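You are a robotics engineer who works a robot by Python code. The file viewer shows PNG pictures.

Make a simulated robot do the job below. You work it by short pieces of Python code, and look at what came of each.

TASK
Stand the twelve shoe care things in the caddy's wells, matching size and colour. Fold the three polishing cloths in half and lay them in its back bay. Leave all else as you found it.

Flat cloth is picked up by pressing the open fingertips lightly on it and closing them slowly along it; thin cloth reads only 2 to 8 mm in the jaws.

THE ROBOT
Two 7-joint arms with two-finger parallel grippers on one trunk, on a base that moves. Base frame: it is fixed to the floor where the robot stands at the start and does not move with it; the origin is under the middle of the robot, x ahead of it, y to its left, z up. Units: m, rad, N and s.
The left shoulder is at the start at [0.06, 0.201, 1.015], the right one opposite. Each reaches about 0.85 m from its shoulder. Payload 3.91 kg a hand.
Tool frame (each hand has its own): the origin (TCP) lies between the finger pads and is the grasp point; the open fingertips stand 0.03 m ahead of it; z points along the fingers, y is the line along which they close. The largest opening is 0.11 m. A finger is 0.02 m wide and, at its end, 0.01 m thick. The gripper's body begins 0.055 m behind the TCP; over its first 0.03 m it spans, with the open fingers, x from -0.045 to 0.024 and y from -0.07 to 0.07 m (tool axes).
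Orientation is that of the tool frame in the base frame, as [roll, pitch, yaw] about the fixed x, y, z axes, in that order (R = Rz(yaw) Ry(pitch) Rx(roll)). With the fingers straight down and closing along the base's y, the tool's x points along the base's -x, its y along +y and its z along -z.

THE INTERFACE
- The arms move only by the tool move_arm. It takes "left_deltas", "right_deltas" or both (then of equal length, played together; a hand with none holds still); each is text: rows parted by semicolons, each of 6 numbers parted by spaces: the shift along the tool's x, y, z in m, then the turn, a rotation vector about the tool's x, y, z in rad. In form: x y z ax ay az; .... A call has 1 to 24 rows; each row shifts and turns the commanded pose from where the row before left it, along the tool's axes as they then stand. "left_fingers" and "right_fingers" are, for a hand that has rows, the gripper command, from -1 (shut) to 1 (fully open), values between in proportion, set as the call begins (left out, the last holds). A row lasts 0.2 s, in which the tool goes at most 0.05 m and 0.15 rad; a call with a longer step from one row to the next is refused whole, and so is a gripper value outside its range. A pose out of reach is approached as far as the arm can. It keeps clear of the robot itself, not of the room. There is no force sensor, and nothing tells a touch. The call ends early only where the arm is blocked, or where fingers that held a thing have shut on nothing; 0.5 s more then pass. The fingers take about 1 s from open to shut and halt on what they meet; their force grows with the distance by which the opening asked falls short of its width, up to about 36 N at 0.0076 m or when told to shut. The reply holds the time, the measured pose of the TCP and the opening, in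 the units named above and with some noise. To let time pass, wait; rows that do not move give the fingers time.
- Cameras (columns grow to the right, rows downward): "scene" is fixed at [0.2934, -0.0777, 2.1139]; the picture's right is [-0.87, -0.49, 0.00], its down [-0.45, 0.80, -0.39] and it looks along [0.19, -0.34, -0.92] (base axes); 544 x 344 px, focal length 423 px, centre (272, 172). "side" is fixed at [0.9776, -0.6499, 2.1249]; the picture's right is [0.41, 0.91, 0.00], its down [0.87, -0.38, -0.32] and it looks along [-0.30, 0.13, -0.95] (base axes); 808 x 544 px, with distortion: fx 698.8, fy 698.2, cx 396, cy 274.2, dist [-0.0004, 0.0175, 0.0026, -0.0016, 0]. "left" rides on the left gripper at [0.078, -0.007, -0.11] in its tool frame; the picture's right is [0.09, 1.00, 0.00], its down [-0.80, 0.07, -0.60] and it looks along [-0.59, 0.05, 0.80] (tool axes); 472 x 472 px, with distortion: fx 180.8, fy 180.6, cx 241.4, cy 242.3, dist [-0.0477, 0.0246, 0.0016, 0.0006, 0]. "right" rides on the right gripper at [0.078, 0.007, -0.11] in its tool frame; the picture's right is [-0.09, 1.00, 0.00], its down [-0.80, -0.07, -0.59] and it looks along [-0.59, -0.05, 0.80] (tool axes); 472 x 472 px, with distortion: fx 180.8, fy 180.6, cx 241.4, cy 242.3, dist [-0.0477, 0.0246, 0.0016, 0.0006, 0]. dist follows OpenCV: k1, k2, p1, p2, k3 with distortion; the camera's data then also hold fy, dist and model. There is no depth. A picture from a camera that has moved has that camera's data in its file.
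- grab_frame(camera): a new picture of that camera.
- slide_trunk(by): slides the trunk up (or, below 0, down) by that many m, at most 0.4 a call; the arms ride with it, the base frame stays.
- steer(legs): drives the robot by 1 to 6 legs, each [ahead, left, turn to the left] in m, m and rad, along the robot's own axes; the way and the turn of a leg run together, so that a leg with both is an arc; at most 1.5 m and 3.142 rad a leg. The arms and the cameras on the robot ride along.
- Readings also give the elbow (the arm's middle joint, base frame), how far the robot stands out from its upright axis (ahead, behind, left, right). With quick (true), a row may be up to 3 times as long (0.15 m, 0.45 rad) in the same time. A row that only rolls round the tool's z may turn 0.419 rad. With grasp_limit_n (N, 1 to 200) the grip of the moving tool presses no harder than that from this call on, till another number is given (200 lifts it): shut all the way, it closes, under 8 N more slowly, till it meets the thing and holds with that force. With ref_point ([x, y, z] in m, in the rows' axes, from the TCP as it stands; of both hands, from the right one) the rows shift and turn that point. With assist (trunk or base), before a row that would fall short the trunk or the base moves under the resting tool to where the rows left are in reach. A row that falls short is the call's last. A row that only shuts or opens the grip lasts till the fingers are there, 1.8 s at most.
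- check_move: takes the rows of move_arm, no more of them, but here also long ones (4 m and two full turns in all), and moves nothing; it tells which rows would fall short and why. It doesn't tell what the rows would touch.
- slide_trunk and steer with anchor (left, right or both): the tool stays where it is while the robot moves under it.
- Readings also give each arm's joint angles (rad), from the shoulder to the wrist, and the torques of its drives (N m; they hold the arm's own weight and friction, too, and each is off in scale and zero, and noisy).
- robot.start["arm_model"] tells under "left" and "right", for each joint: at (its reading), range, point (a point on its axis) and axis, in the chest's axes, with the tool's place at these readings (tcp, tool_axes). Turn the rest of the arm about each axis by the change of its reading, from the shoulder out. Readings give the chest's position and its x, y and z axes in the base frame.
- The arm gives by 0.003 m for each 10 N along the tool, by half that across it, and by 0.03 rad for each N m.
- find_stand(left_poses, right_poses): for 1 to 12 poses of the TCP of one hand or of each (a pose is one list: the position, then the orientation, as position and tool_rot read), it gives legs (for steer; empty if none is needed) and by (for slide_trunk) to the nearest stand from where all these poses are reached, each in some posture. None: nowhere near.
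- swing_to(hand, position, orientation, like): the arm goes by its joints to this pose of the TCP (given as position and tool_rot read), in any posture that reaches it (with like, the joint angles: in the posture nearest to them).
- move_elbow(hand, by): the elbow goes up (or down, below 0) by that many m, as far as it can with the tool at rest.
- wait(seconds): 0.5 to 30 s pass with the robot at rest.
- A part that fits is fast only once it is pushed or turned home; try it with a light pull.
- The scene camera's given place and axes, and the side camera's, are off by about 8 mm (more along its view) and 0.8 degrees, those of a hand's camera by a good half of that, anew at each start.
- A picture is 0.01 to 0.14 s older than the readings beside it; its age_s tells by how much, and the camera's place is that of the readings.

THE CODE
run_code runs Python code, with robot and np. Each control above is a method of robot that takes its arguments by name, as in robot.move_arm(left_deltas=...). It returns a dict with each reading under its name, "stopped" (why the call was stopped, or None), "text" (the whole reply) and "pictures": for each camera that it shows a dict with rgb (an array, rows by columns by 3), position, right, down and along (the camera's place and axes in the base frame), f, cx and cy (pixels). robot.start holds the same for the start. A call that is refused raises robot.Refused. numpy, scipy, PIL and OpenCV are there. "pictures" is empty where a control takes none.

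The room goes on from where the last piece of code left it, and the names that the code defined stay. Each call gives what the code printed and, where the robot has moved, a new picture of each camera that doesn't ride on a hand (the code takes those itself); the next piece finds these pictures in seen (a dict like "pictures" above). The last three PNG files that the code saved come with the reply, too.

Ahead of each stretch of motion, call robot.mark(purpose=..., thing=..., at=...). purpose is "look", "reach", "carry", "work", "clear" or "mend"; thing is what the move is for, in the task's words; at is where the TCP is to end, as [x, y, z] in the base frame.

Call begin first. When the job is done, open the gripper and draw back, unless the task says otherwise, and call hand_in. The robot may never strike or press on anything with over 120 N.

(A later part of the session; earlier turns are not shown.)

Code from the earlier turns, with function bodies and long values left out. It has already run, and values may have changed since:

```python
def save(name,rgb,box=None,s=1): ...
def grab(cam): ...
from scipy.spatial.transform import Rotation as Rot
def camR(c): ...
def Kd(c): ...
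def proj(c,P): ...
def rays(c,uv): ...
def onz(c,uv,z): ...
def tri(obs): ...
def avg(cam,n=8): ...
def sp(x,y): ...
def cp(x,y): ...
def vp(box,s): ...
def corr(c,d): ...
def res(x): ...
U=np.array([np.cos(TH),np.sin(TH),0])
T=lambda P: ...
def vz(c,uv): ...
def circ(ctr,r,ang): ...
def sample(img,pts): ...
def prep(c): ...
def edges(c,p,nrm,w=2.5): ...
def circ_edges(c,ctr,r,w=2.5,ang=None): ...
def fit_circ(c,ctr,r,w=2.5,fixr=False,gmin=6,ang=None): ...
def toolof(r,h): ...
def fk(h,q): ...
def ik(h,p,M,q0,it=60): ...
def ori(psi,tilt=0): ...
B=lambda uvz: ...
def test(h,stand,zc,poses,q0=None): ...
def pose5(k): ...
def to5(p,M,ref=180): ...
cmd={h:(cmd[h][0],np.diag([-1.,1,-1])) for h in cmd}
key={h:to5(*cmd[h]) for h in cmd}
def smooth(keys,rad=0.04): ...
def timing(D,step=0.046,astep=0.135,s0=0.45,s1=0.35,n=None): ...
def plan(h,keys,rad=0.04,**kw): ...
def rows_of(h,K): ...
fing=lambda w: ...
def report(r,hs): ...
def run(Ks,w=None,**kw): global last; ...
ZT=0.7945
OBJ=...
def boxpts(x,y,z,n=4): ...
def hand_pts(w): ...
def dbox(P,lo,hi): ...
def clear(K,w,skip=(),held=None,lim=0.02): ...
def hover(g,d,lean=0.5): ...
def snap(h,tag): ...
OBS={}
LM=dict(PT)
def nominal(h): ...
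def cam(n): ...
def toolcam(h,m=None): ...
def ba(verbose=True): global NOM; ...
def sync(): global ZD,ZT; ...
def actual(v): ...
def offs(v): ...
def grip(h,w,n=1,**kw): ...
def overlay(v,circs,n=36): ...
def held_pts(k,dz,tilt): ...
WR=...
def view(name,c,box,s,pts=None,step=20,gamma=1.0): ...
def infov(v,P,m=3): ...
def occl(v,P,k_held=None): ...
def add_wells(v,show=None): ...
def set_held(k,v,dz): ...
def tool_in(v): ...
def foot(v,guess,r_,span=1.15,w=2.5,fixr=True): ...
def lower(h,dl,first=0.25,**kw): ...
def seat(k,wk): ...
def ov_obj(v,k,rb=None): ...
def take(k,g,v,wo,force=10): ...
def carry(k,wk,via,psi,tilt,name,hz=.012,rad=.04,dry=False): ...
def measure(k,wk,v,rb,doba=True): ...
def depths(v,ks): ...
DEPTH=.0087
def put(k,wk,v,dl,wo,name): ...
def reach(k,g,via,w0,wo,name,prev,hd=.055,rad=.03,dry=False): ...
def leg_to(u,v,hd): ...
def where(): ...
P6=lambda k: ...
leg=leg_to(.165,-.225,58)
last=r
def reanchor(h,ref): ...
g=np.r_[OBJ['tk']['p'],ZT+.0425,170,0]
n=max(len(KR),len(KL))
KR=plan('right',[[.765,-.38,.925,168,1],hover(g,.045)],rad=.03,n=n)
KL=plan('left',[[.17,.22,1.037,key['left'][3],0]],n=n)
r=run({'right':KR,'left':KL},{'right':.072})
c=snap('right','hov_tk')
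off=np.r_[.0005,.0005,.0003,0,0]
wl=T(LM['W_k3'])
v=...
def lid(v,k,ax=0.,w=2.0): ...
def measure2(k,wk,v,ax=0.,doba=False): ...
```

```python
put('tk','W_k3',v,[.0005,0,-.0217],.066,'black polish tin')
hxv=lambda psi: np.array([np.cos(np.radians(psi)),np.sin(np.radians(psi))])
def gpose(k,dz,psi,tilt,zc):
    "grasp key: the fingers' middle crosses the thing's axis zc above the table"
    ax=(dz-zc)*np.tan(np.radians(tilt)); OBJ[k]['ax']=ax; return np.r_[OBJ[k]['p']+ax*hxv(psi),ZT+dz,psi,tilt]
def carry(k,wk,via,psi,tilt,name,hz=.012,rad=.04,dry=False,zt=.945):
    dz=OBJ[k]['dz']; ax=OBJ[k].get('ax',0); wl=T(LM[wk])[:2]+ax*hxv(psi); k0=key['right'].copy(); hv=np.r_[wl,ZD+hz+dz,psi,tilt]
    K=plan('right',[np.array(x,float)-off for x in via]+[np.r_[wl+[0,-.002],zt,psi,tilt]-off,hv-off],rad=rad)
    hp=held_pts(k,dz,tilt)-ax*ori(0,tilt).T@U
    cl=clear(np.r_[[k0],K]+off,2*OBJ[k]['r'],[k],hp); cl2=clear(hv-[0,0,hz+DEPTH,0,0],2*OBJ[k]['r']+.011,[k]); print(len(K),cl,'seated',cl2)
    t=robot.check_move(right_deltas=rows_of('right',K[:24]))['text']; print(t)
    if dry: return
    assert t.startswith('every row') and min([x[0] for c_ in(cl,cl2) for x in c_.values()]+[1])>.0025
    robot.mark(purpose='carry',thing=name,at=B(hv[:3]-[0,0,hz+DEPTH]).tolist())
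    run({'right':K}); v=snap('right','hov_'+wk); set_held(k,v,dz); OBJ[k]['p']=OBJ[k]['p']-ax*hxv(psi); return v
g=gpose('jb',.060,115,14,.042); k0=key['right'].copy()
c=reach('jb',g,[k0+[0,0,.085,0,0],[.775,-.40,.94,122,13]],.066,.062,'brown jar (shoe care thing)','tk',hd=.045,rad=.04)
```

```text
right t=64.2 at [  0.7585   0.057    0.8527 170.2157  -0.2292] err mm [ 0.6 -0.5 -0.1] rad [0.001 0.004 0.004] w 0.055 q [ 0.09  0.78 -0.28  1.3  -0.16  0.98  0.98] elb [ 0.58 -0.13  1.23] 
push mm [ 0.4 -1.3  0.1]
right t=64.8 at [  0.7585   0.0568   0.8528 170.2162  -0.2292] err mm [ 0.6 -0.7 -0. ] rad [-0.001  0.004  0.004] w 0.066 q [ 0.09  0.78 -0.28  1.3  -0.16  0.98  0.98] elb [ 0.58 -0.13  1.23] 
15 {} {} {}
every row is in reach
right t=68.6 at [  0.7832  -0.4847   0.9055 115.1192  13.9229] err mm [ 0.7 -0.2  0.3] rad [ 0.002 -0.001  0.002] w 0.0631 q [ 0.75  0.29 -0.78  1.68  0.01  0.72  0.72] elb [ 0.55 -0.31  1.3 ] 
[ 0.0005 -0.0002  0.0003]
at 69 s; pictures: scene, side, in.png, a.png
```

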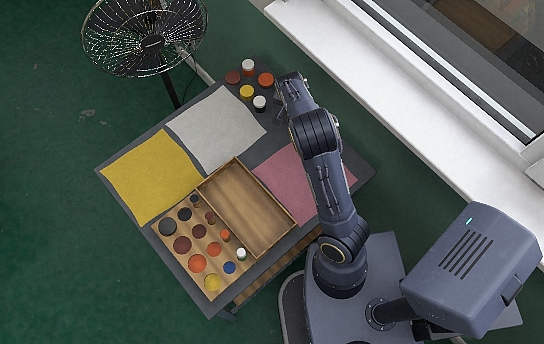

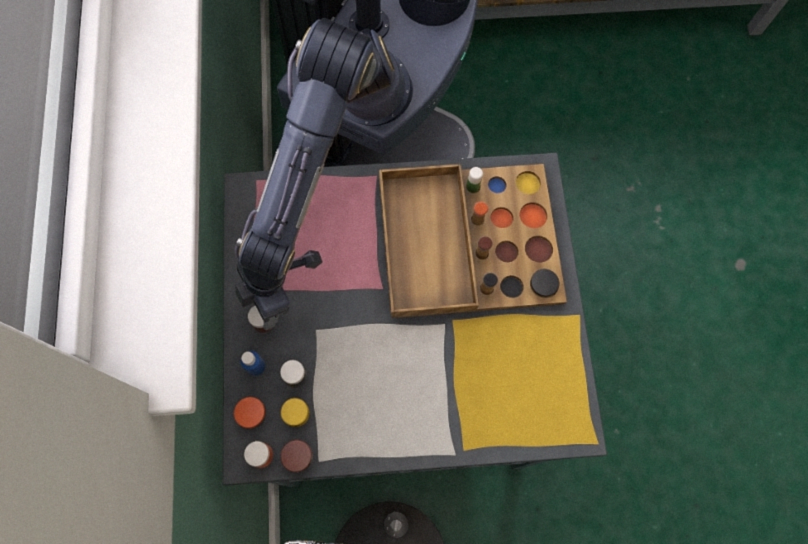

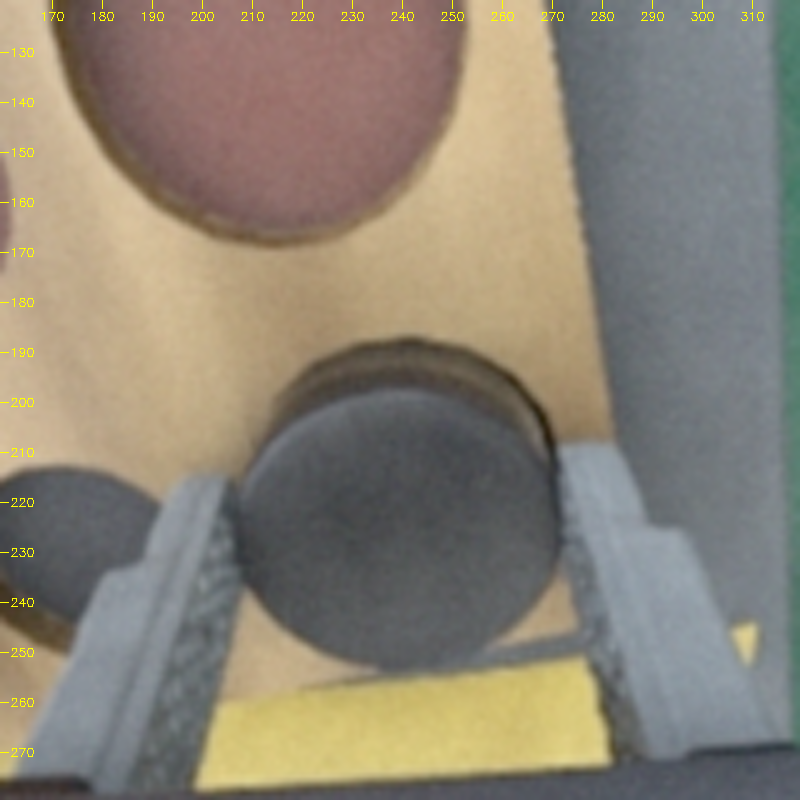

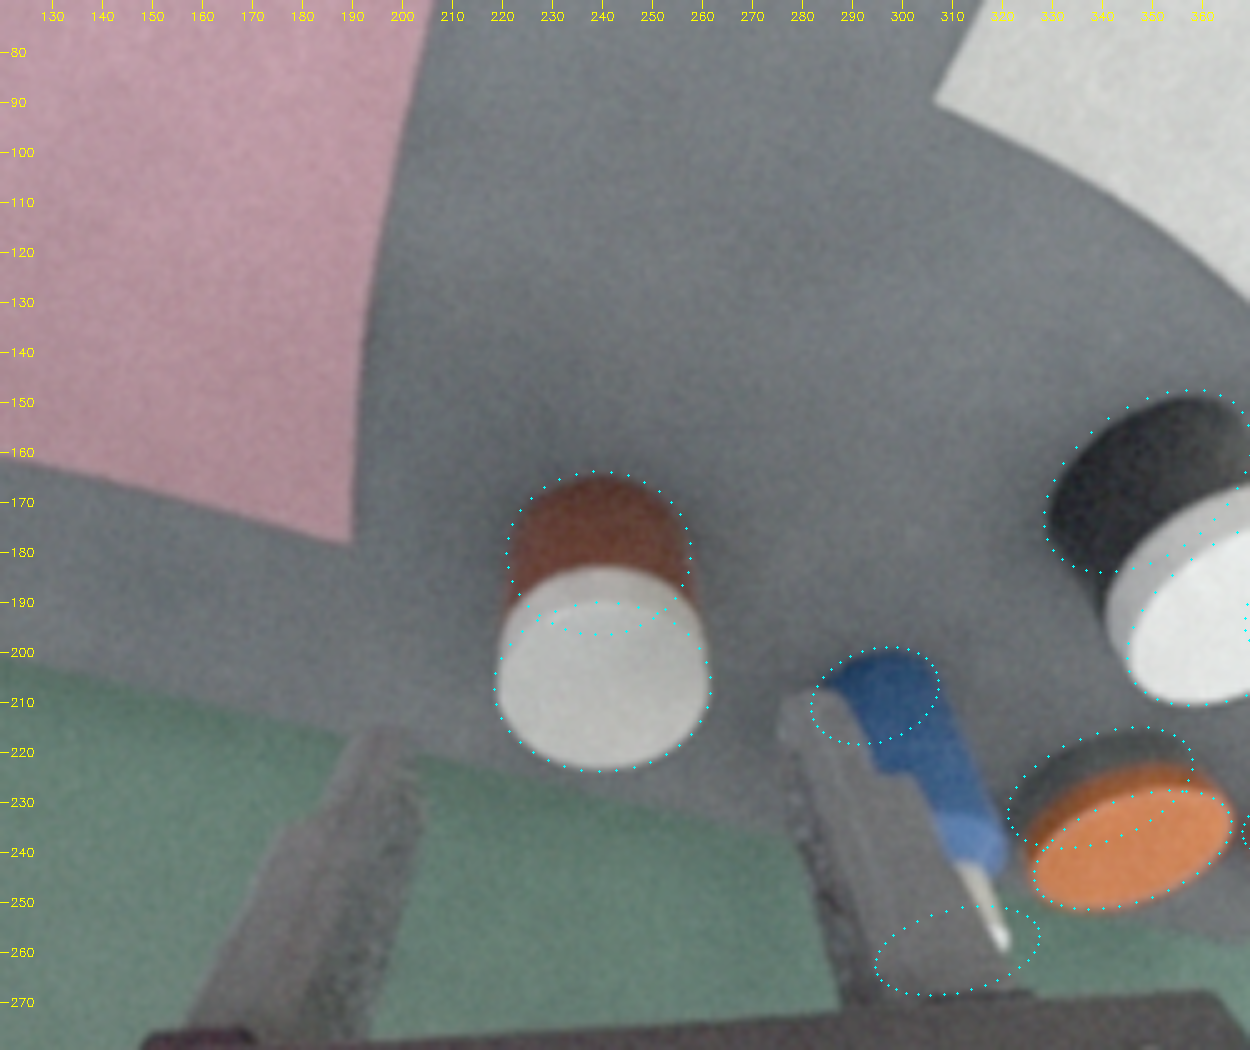

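```python
off=np.r_[.0005,0,.0001,0,0]
c2=take('jb',g,c,.063,12)
v=carry('jb','W_b2',[g+[-.008,.022,.065,0,0],[.72,-.22,.962,108,14]],100,14,'brown jar to the middle brown well',rad=.045,zt=.962)
dl=measure2('jb','W_b2',v,OBJ['jb']['ax']); print(offs(v))
```

```text
down {}
right t=69.6 at [  0.7875  -0.4942   0.8606 115.0917  13.9229] err mm [ 0.3 -0.2 -0.1] rad [0.001 0.001 0.002] w 0.0631 q [ 0.86  0.4  -0.71  1.67  0.12  0.62  0.64] elb [ 0.58 -0.31  1.27] 
right t=71.6 at [  0.787   -0.4935   0.861  115.1193  13.9802] err mm [-0.2  0.5  0.3] rad [ 0.001 -0.001  0.002] w 0.0428 q [ 0.85  0.4  -0.71  1.68  0.12  0.61  0.64] elb [ 0.58 -0.31  1.27] 
15 {('held', 'db'): (np.float64(0.0115), 12.7)} seated {}
every row is in reach
right t=75.1 at [ 0.6827 -0.0017  0.8902 99.8634 14.2094] err mm [-0.6  1.5 -0.2] rad [-0.004  0.003 -0.002] w 0.0428 q [-0.17  0.63 -0.43  1.6  -0.33  1.08  2.42] elb [ 0.52 -0.15  1.28] 
W_y seen 0.65 d mm [-0.3  0.7] D 52.4 0.10
W_bl seen 1.00 d mm [-0.3  0.4] D 38.0 0.08
W_o3 seen 1.00 d mm [-0.2  0.6] D 57.2 0.10
W_b3 seen 1.00 d mm [-0.1  0.3] D 57.2 0.10
W_o2 seen 1.00 d mm [-0.2  0.3] D 46.1 0.10
W_b2 seen 0.41 d mm [-0.2  0.2] D 46.2 0.09
W_k2 seen 1.00 d mm [-0.1  0.4] D 45.9 0.10
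tcp [ 0.7869 -0.4934  0.861 ] lid-tcp mm [  1.7  -4.  -10.6] D 43.3 71 0.15
tcp [ 0.6824 -0.0018  0.8903] lid-tcp mm [  0.5  -5.3 -10.6] D 42.9 61 0.33
dl [ 0.0017 -0.0005 -0.0202]
[-0.0007  0.0014 -0.0001]
at 75 s; pictures: scene, side, a.png, b.png
```

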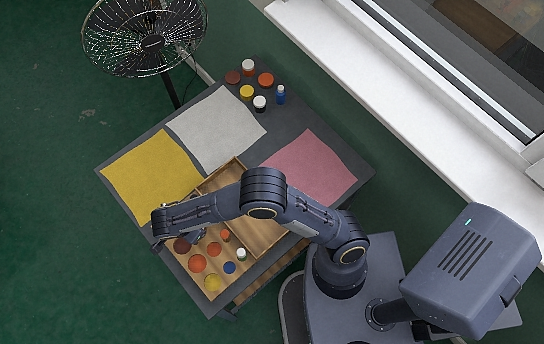

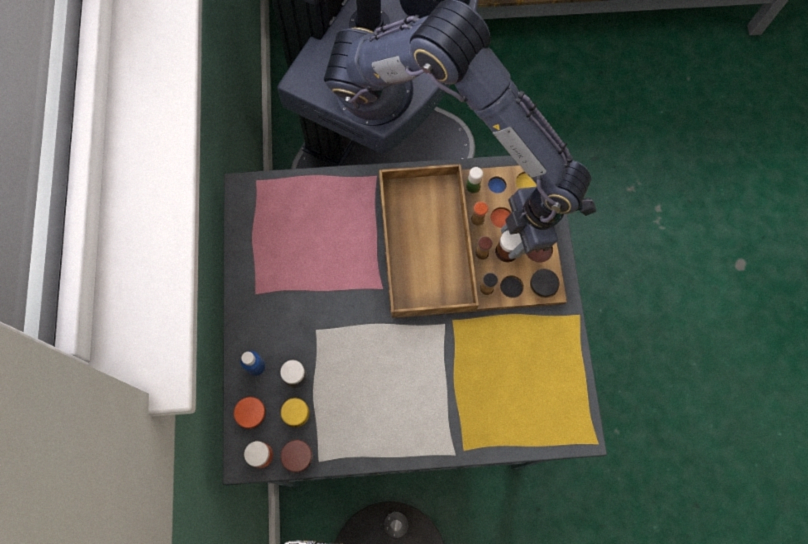

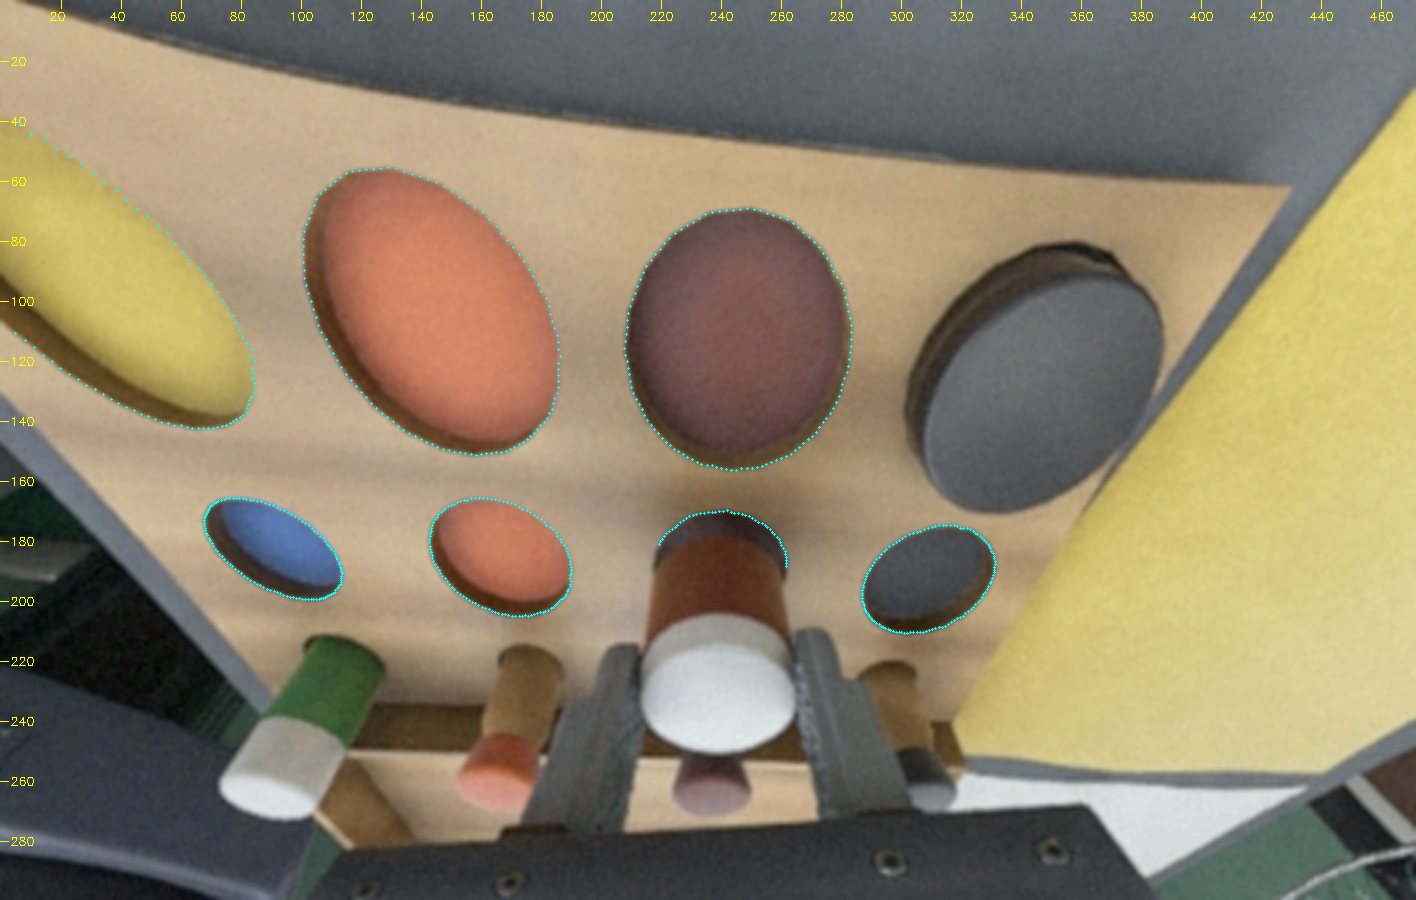

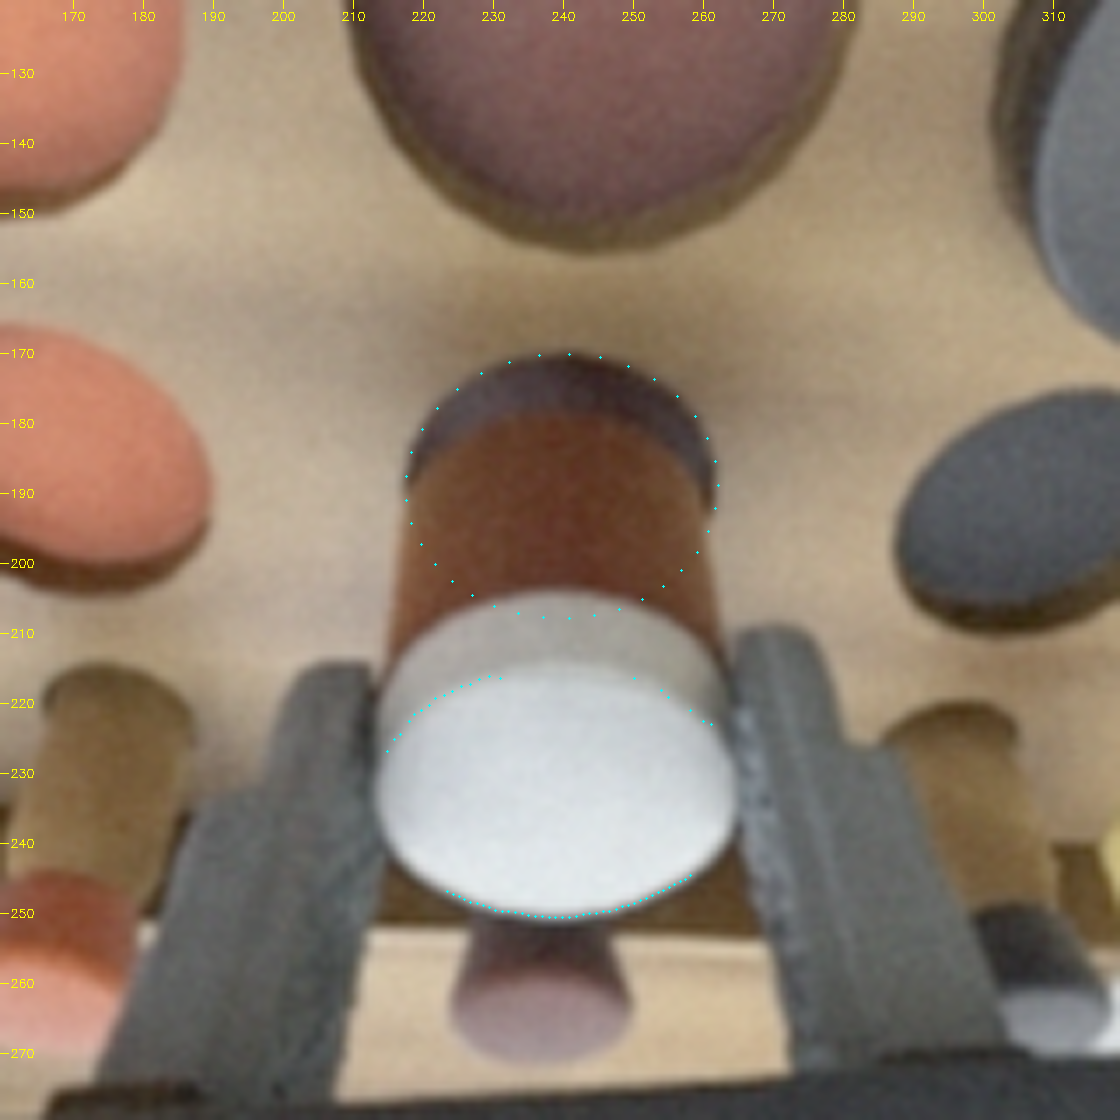

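```python
put('jb','W_b2',v,[.0009,-.0004,-.0203],.055,'brown jar')
off=np.r_[.0003,.0002,.0001,0,0]
g=gpose('jk',.060,135,10,.042); k0=key['right'].copy()
c=reach('jk',g,[k0+[0,.006,.075,0,0],[.86,-.37,.94,130,10]],.055,.062,'black jar (shoe care thing)','jb',hd=.045,rad=.035)
```

```text
right t=76.9 at [ 0.6845 -0.0033  0.8704 99.936  13.9802] err mm [0.4 0.2 0.3] rad [ 0.001 -0.001 -0.001] w 0.0428 q [-0.15  0.66 -0.44  1.61 -0.32  1.02  2.42] elb [ 0.53 -0.14  1.28] 
push mm [ 1.1 -1.2  0.5]
right t=77.7 at [ 0.6846 -0.0034  0.8708 99.936  13.9802] err mm [0.5 0.1 0.7] rad [ 0.001 -0.001 -0.001] w 0.0549 q [-0.15  0.66 -0.44  1.61 -0.32  1.02  2.42] elb [ 0.53 -0.14  1.28] 
14 {} {} {('finger', 'ty'): (np.float64(0.0149), 1.0), ('finger', 'bl'): (np.float64(0.019), 1.0)}
every row is in reach
right t=81.4 at [  0.8938  -0.4314   0.9055 134.7486  10.0841] err mm [ 0.6 -0.2  0.1] rad [ 0.003 -0.005 -0.004] w 0.0617 q [ 0.92  0.49 -0.47  1.26  0.05  0.93  0.5 ] elb [ 0.6  -0.32  1.25] 
[ 0.0006 -0.0002  0.0001]
at 81 s; pictures: scene, side, in.png, a.png
```

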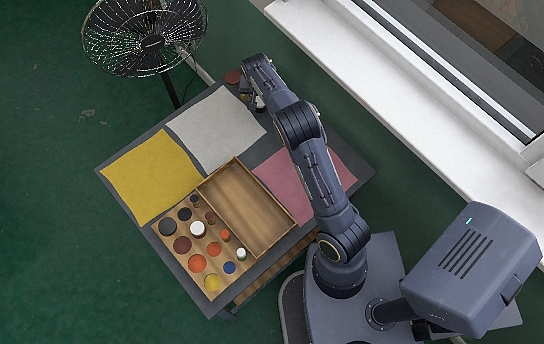

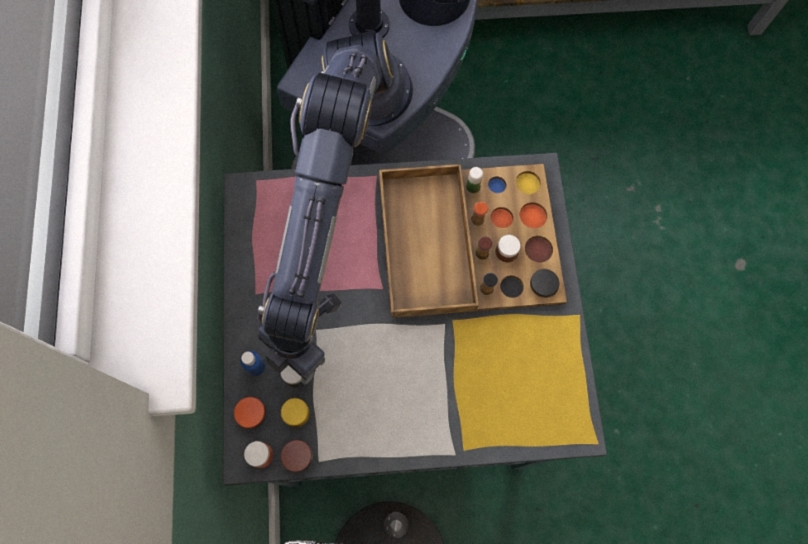

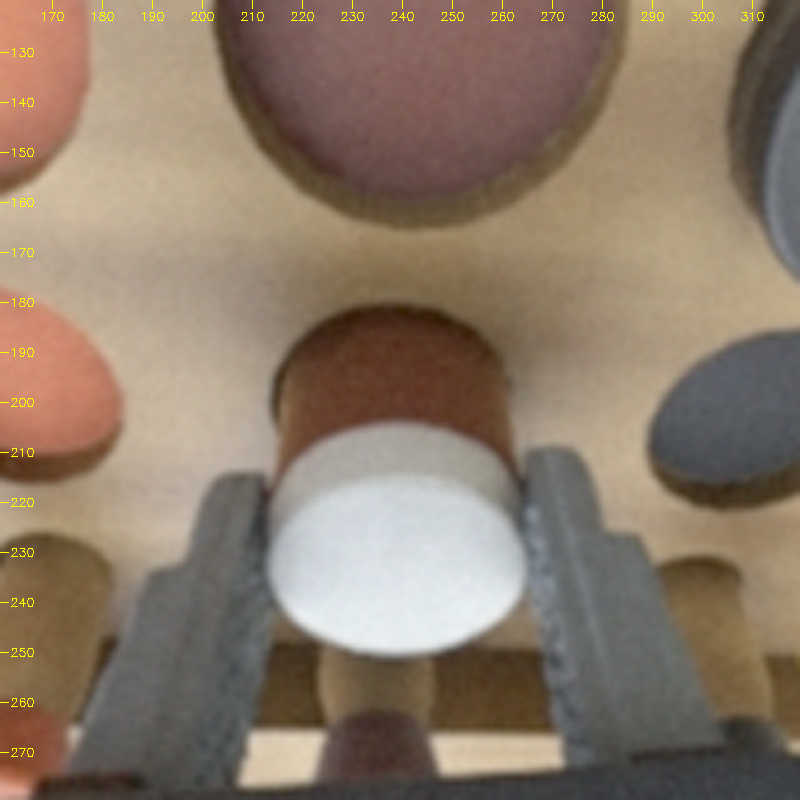

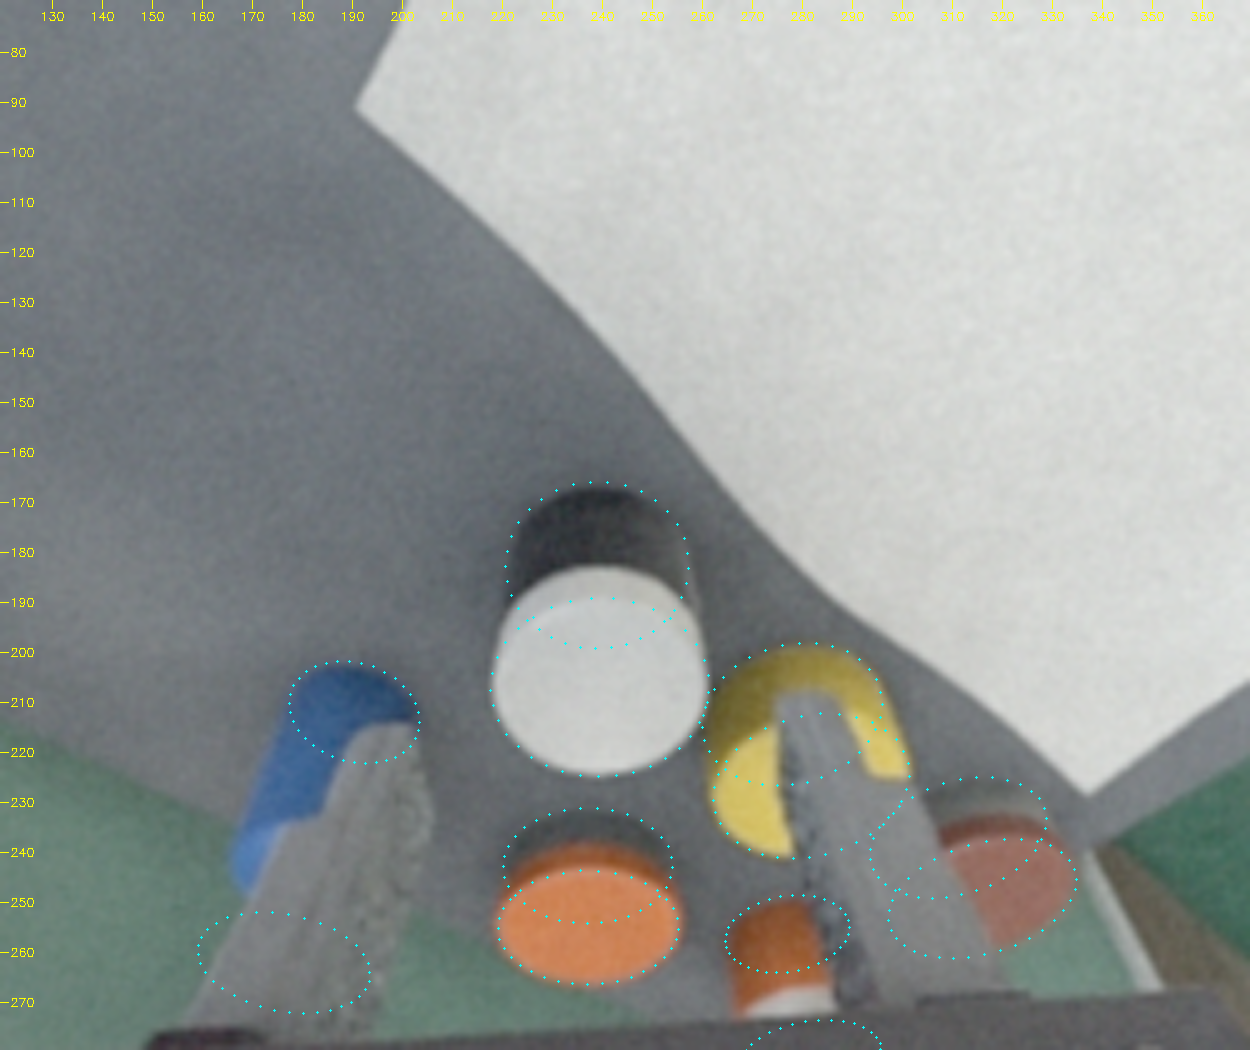

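```python
off=np.r_[.0004,0,.0002,0,0]
def measure2(k,wk,v):
    n0=dict(OBS); pts=add_wells(v); cc=cam(v); ax=OBJ[k].get('ax',0)
    ks=[w for w in WR if (v['tag'],w) in OBS]
    sh=np.zeros(3)
    if ks:
        D=np.array([T(onz(cc,OBS[(v['tag'],w)][0],ZD)[0]-LM[w]) for w in ks]); W=np.array([1/(.03+np.linalg.norm(LM[w]-LM[wk]))**2/OBS[(v['tag'],w)][1] for w in ks]); sh=(D*W[:,None]).sum(0)/W.sum(); sh[2]=0
    c2=OBJ[k]['cheld']; rel=[]
    for vv in(c2,v):
        p,f_,r_,e,m=lid(vv,k,ax); M=tool_in(vv)[1]; rel.append((f_-p)@M); print('tcp',T(p),'lid in tool mm',np.round(1000*rel[-1],1),'D %.1f'%(2000*r_),len(e),round(m,2))
    f_=p+M@np.mean(rel,0)
    dl=T(LM[wk]-f_)+sh+[0,0,OBJ[k]['H']-DEPTH+.0003]; rl=(offs(v)-off[:3])*[.8,.8,0]; print('shift',sh,'dl',dl,'relax',rl); dl=dl+rl; print('cmd',dl)
    view('a.png',v,(0,0,472,300),3,pts,20,gamma=.8); view('b.png',v,(160,120,320,280),5,np.r_[e,overlay(v,[(T(LM[wk]),WR[wk])])],10,gamma=.7)
    return dl
c2=take('jk',g,c,.062,12)
v=carry('jk','W_k2',[g+[-.006,.012,.075,0,0],[.835,-.20,.95,130,10]],125,10,'black jar to the middle black well',rad=.04,zt=.955)
dl=measure2('jk','W_k2',v)
```

```text
down {('finger', 'ty'): (np.float64(0.0149), 1.0), ('finger', 'bl'): (np.float64(0.019), 1.0)}
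right t=82.4 at [  0.8992  -0.4354   0.8614 134.8229  10.0268] err mm [0.7 1.  0.4] rad [ 0.001 -0.001 -0.003] w 0.0617 q [ 0.96  0.58 -0.45  1.26  0.08  0.85  0.48] elb [ 0.63 -0.32  1.23] 
right t=84.5 at [  0.8988  -0.4362   0.8614 134.8429  10.0268] err mm [0.2 0.2 0.4] rad [ 0.002 -0.003 -0.003] w 0.0425 q [ 0.96  0.57 -0.45  1.26  0.09  0.85  0.48] elb [ 0.62 -0.32  1.23] 
14 {('finger', 'ty'): (np.float64(0.018), 0.0), ('held', 'dk'): (np.float64(0.0092), 11.7), ('finger', 'dk'): (np.float64(0.0155), 13.3), ('held', 'tk'): (np.float64(0.0159), 14.0)} seated {('finger', 'dk'): (np.float64(0.0158), 0.0), ('finger', 'tk'): (np.float64(0.0186), 0.0), ('finger', 'jb'): (np.float64(0.0142), 0.0)}
every row is in reach
right t=88.4 at [  0.7568  -0.0042   0.8907 125.0053  10.1986] err mm [0.6 0.2 0. ] rad [-0.003 -0.002  0.   ] w 0.0425 q [-0.04  0.65 -0.44  1.46 -0.29  1.    1.83] elb [ 0.55 -0.15  1.27] 
W_b3 seen 0.90 d mm [0.2 0.3] D 57.1 0.08
W_o2 seen 1.00 d mm [0.1 0.2] D 46.4 0.07
W_k2 seen 0.42 d mm [0.1 0. ] D 46.2 0.10
tcp [ 0.8987 -0.4361  0.8614] lid in tool mm [-1.6 -0.3 11.5] D 43.5 65 0.18
tcp [ 0.7567 -0.004   0.8907] lid in tool mm [-1.7 -0.7 11.5] D 43.3 74 0.18
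shift [0.0001 0.0001 0.    ] dl [ 0.0003  0.0005 -0.0202] relax [ 0.0001  0.0002 -0.    ]
cmd [ 0.0004  0.0007 -0.0202]
at 88 s; pictures: scene, side, a.png, b.png
```

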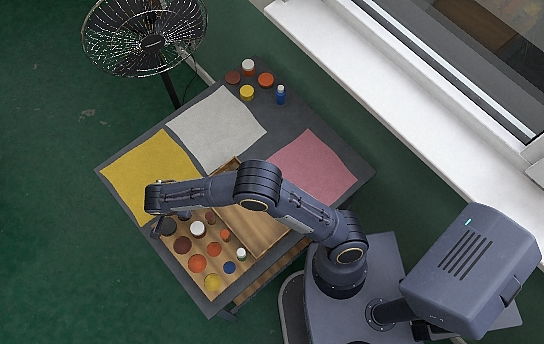

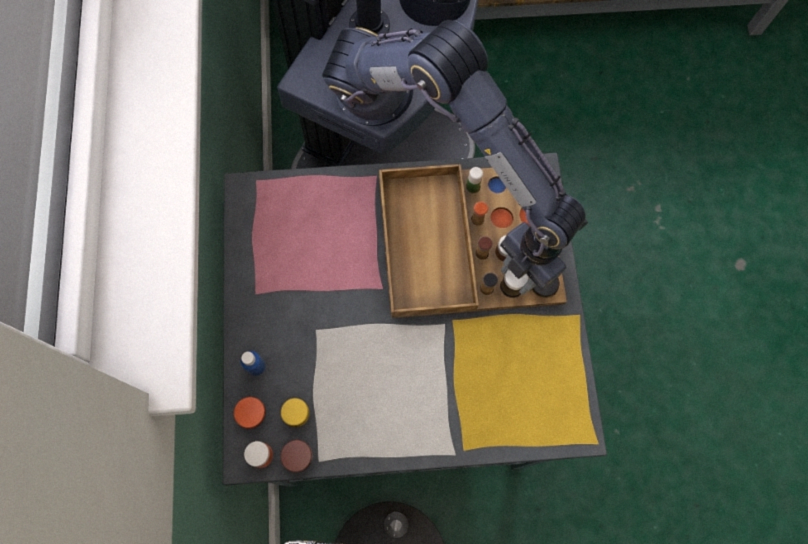

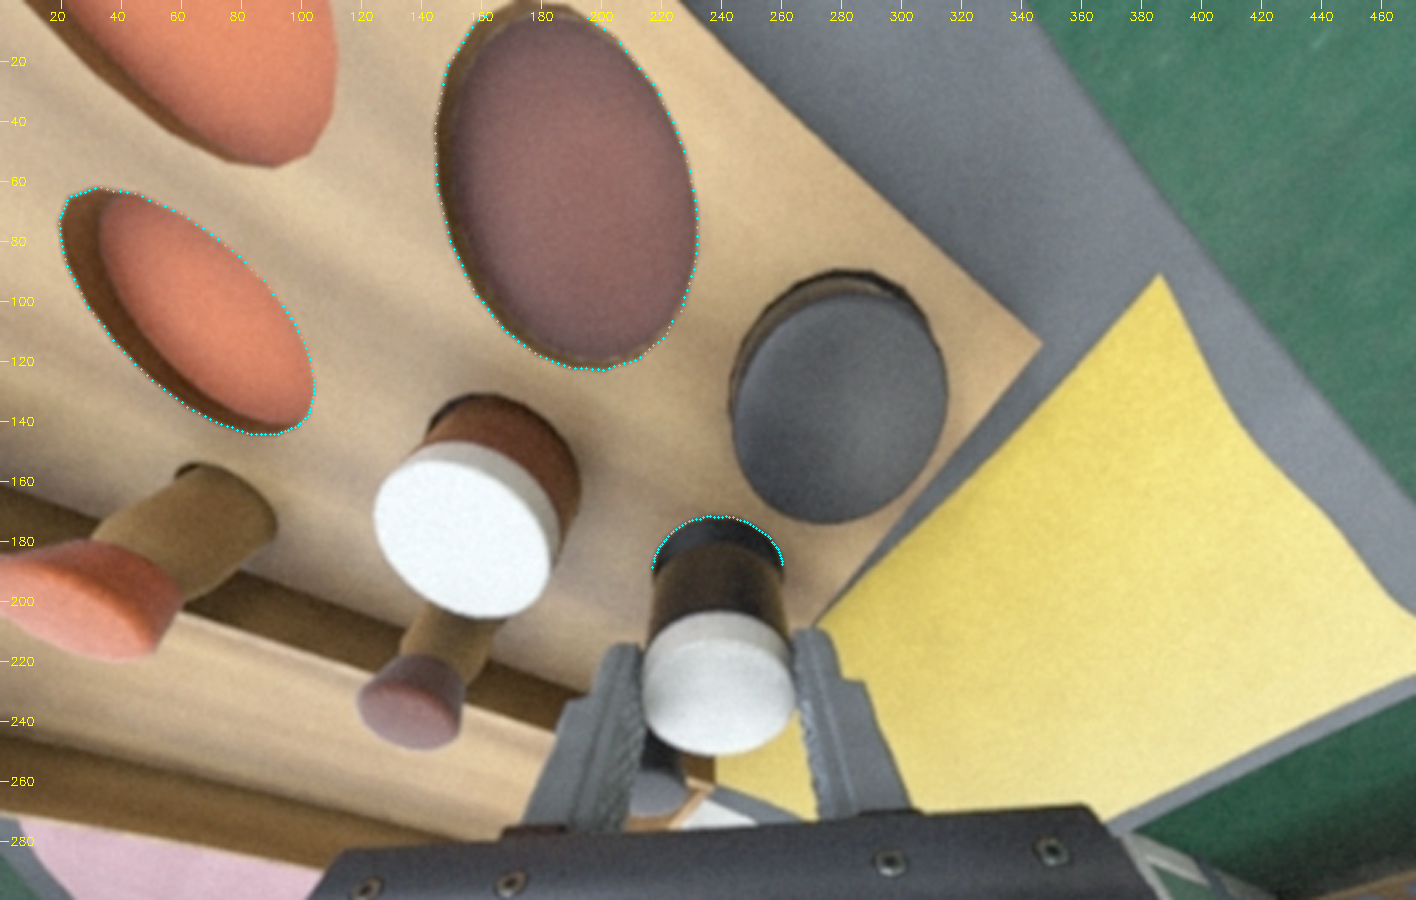

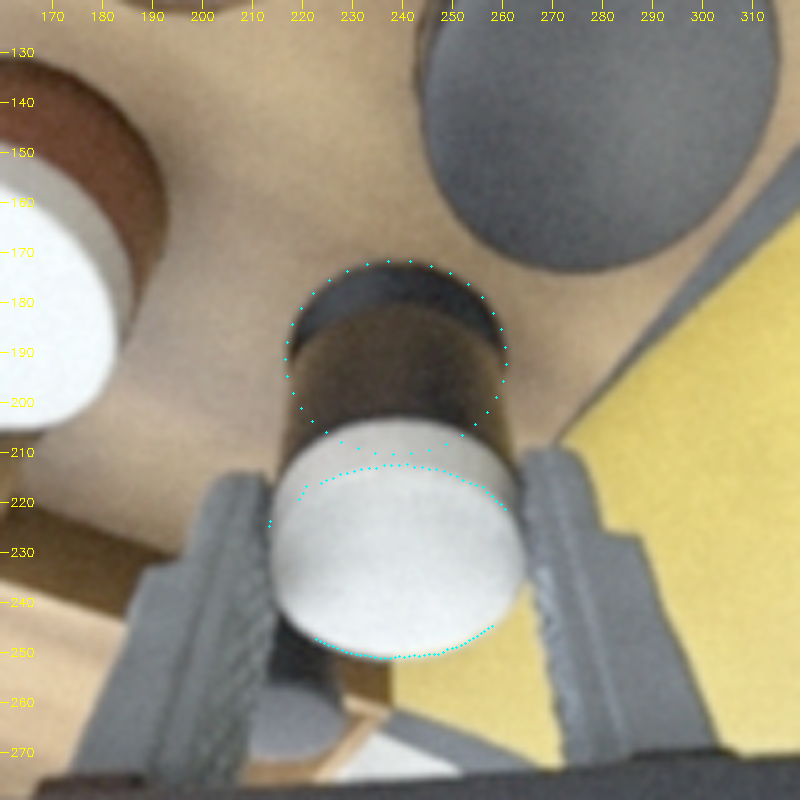

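```python
put('jk','W_k2',v,[.0002,.0005,-.0203],.054,'black jar')
g=gpose('bl',.066,120,17,.048); k0=key['right'].copy()
c=reach('bl',g,[k0+[0,.004,.08,0,0],[.85,-.41,.95,121,16]],.054,.054,'blue bottle (shoe care thing)','jk',hd=.063,rad=.035)
```

```text
right t=89.5 at [  0.757   -0.0037   0.8698 124.9933  10.1986] err mm [ 0.5  0.1 -0.6] rad [-0.004 -0.001 -0.   ] w 0.0425 q [-0.02  0.69 -0.44  1.47 -0.29  0.95  1.83] elb [ 0.55 -0.14  1.26] 
push mm [-0.  -0.1 -0.6]
right t=90.1 at [  0.757   -0.0037   0.8701 124.9933  10.1986] err mm [ 0.5  0.1 -0.3] rad [-0.004 -0.001 -0.   ] w 0.0545 q [-0.02  0.69 -0.44  1.47 -0.29  0.96  1.83] elb [ 0.55 -0.14  1.26] 
14 {('finger', 'dk'): (np.float64(0.0161), 0.0), ('finger', 'tk'): (np.float64(0.0184), 0.0), ('finger', 'jb'): (np.float64(0.0147), 0.0)} {} {}
every row is in reach
right t=94.0 at [  0.8642  -0.4917   0.9296 120.0511  16.7877] err mm [0.2 0.6 0.3] rad [0.004 0.001 0.001] w 0.0545 q [ 0.88  0.41 -0.62  1.36  0.    0.85  0.69] elb [ 0.58 -0.32  1.27] 
[0.0002 0.0007 0.0003]
at 94 s; pictures: scene, side, in.png, a.png
```

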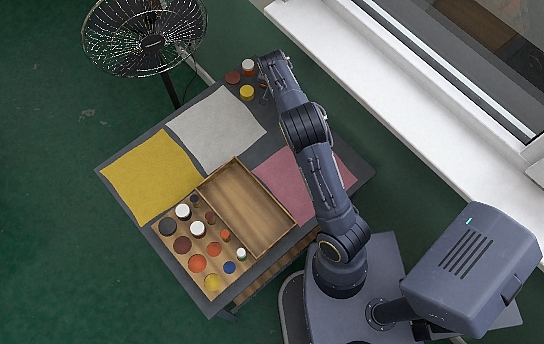

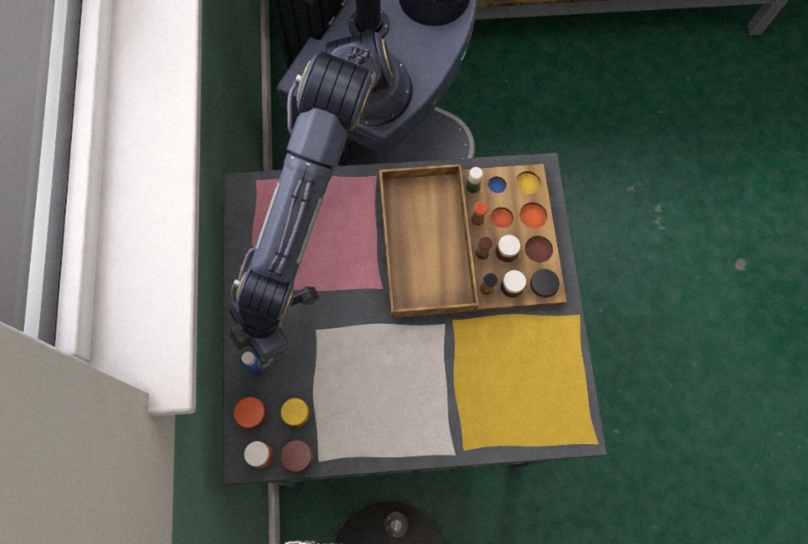

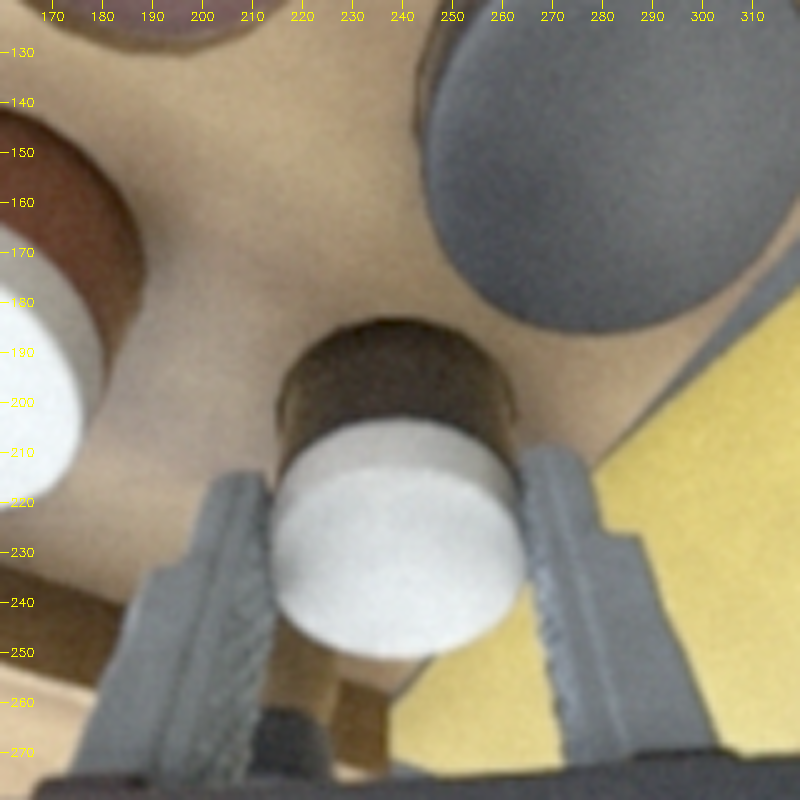

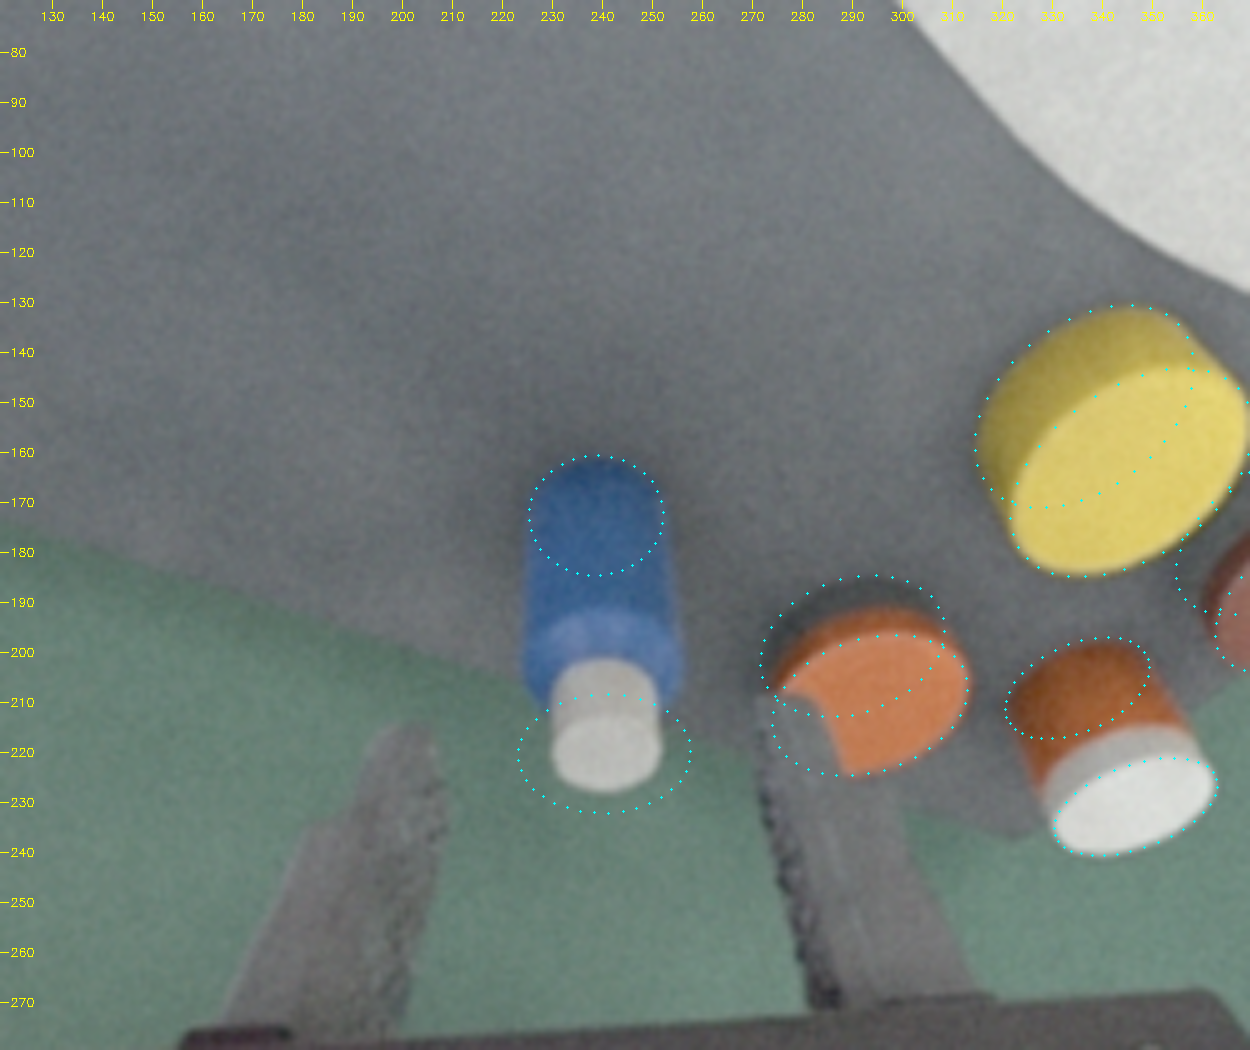

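```python
c2=take('bl',g,c,.054,9)
v=carry('bl','W_bl',[g+[-.012,.024,.06,0,0],[.64,-.20,.975,120,17]],118,17,'blue bottle to the blue well',rad=.04,zt=.975)
pts=add_wells(v)
for vv in(c2,v):
    p,M=tool_in(vv); hx=M[:,0]*[1,1,0]; hx/=np.linalg.norm(hx); f_,r_,e,m=foot(vv,p-[0,0,OBJ['bl']['dz']]-OBJ['bl']['ax']*hx,.017); print(T(p),'foot in tool',(f_-p)@M*1000,'model',(-np.array([0,0,OBJ['bl']['dz']])-OBJ['bl']['ax']*hx)@M*1000,len(e),m)
print('dl',T(LM['W_bl']-f_),'model',T(LM['W_bl']-(p-OBJ['bl']['ax']*hx)),'relax',offs(v)-off[:3])
view('a.png',v,(0,0,472,300),3,pts,20,gamma=.8); view('b.png',v,(160,120,320,280),6,np.r_[e,overlay(v,[(T(LM['W_bl']),WR['W_bl'])])],10,gamma=.7)
```

```text
down {}
right t=95.3 at [  0.874   -0.5095   0.8669 120.1084  16.7877] err mm [0.1 0.3 0.1] rad [0.004 0.001 0.002] w 0.0545 q [ 1.    0.55 -0.54  1.34  0.06  0.74  0.65] elb [ 0.62 -0.33  1.24] 
right t=97.3 at [  0.874   -0.509    0.8671 120.085   17.0168] err mm [0.1 0.7 0.3] rad [ 0.001 -0.003  0.001] w 0.0347 q [ 1.    0.54 -0.55  1.34  0.06  0.74  0.65] elb [ 0.62 -0.33  1.24] 
17 {('held', 'g'): (np.float64(0.0116), 14.7), ('finger', 'g'): (np.float64(0.0181), 16.3)} seated {('finger', 'g'): (np.float64(0.0184), 0.0)}
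every row is in reach
right t=101.7 at [  0.534   -0.0031   0.8958 117.9928  16.9023] err mm [ 0.5  1.2 -0.5] rad [ 0.001  0.002 -0.   ] w 0.0346 q [-0.27  0.51 -0.06  1.95 -0.6   1.08  2.73] elb [ 0.5  -0.18  1.31] 
W_y seen 1.00 d mm [-0.1  0.4] D 52.4 0.09
W_bl seen 0.47 d mm [0.1 0. ] D 38.0 0.00
W_o3 seen 1.00 d mm [0.1 0.3] D 57.2 0.08
W_b3 seen 1.00 d mm [0.3 0.1] D 57.1 0.09
W_o2 seen 0.83 d mm [0.1 0. ] D 46.2 0.11
[ 0.8739 -0.509   0.867 ] foot in tool [13.8576 -0.1401 65.3843] model [14.237  -0.2409 65.2678] 32 0.5016374249981211
[ 0.5338 -0.0031  0.8959] foot in tool [14.5572 -0.0513 65.1603] model [14.1139  0.1475 65.2948] 43 0.2529166003553613
dl [ 0.0004 -0.0015 -0.0114] model [-0.     -0.0012 -0.0779] relax [ 0.0001  0.0012 -0.0007]
at 102 s; pictures: scene, side, a.png, b.png
```

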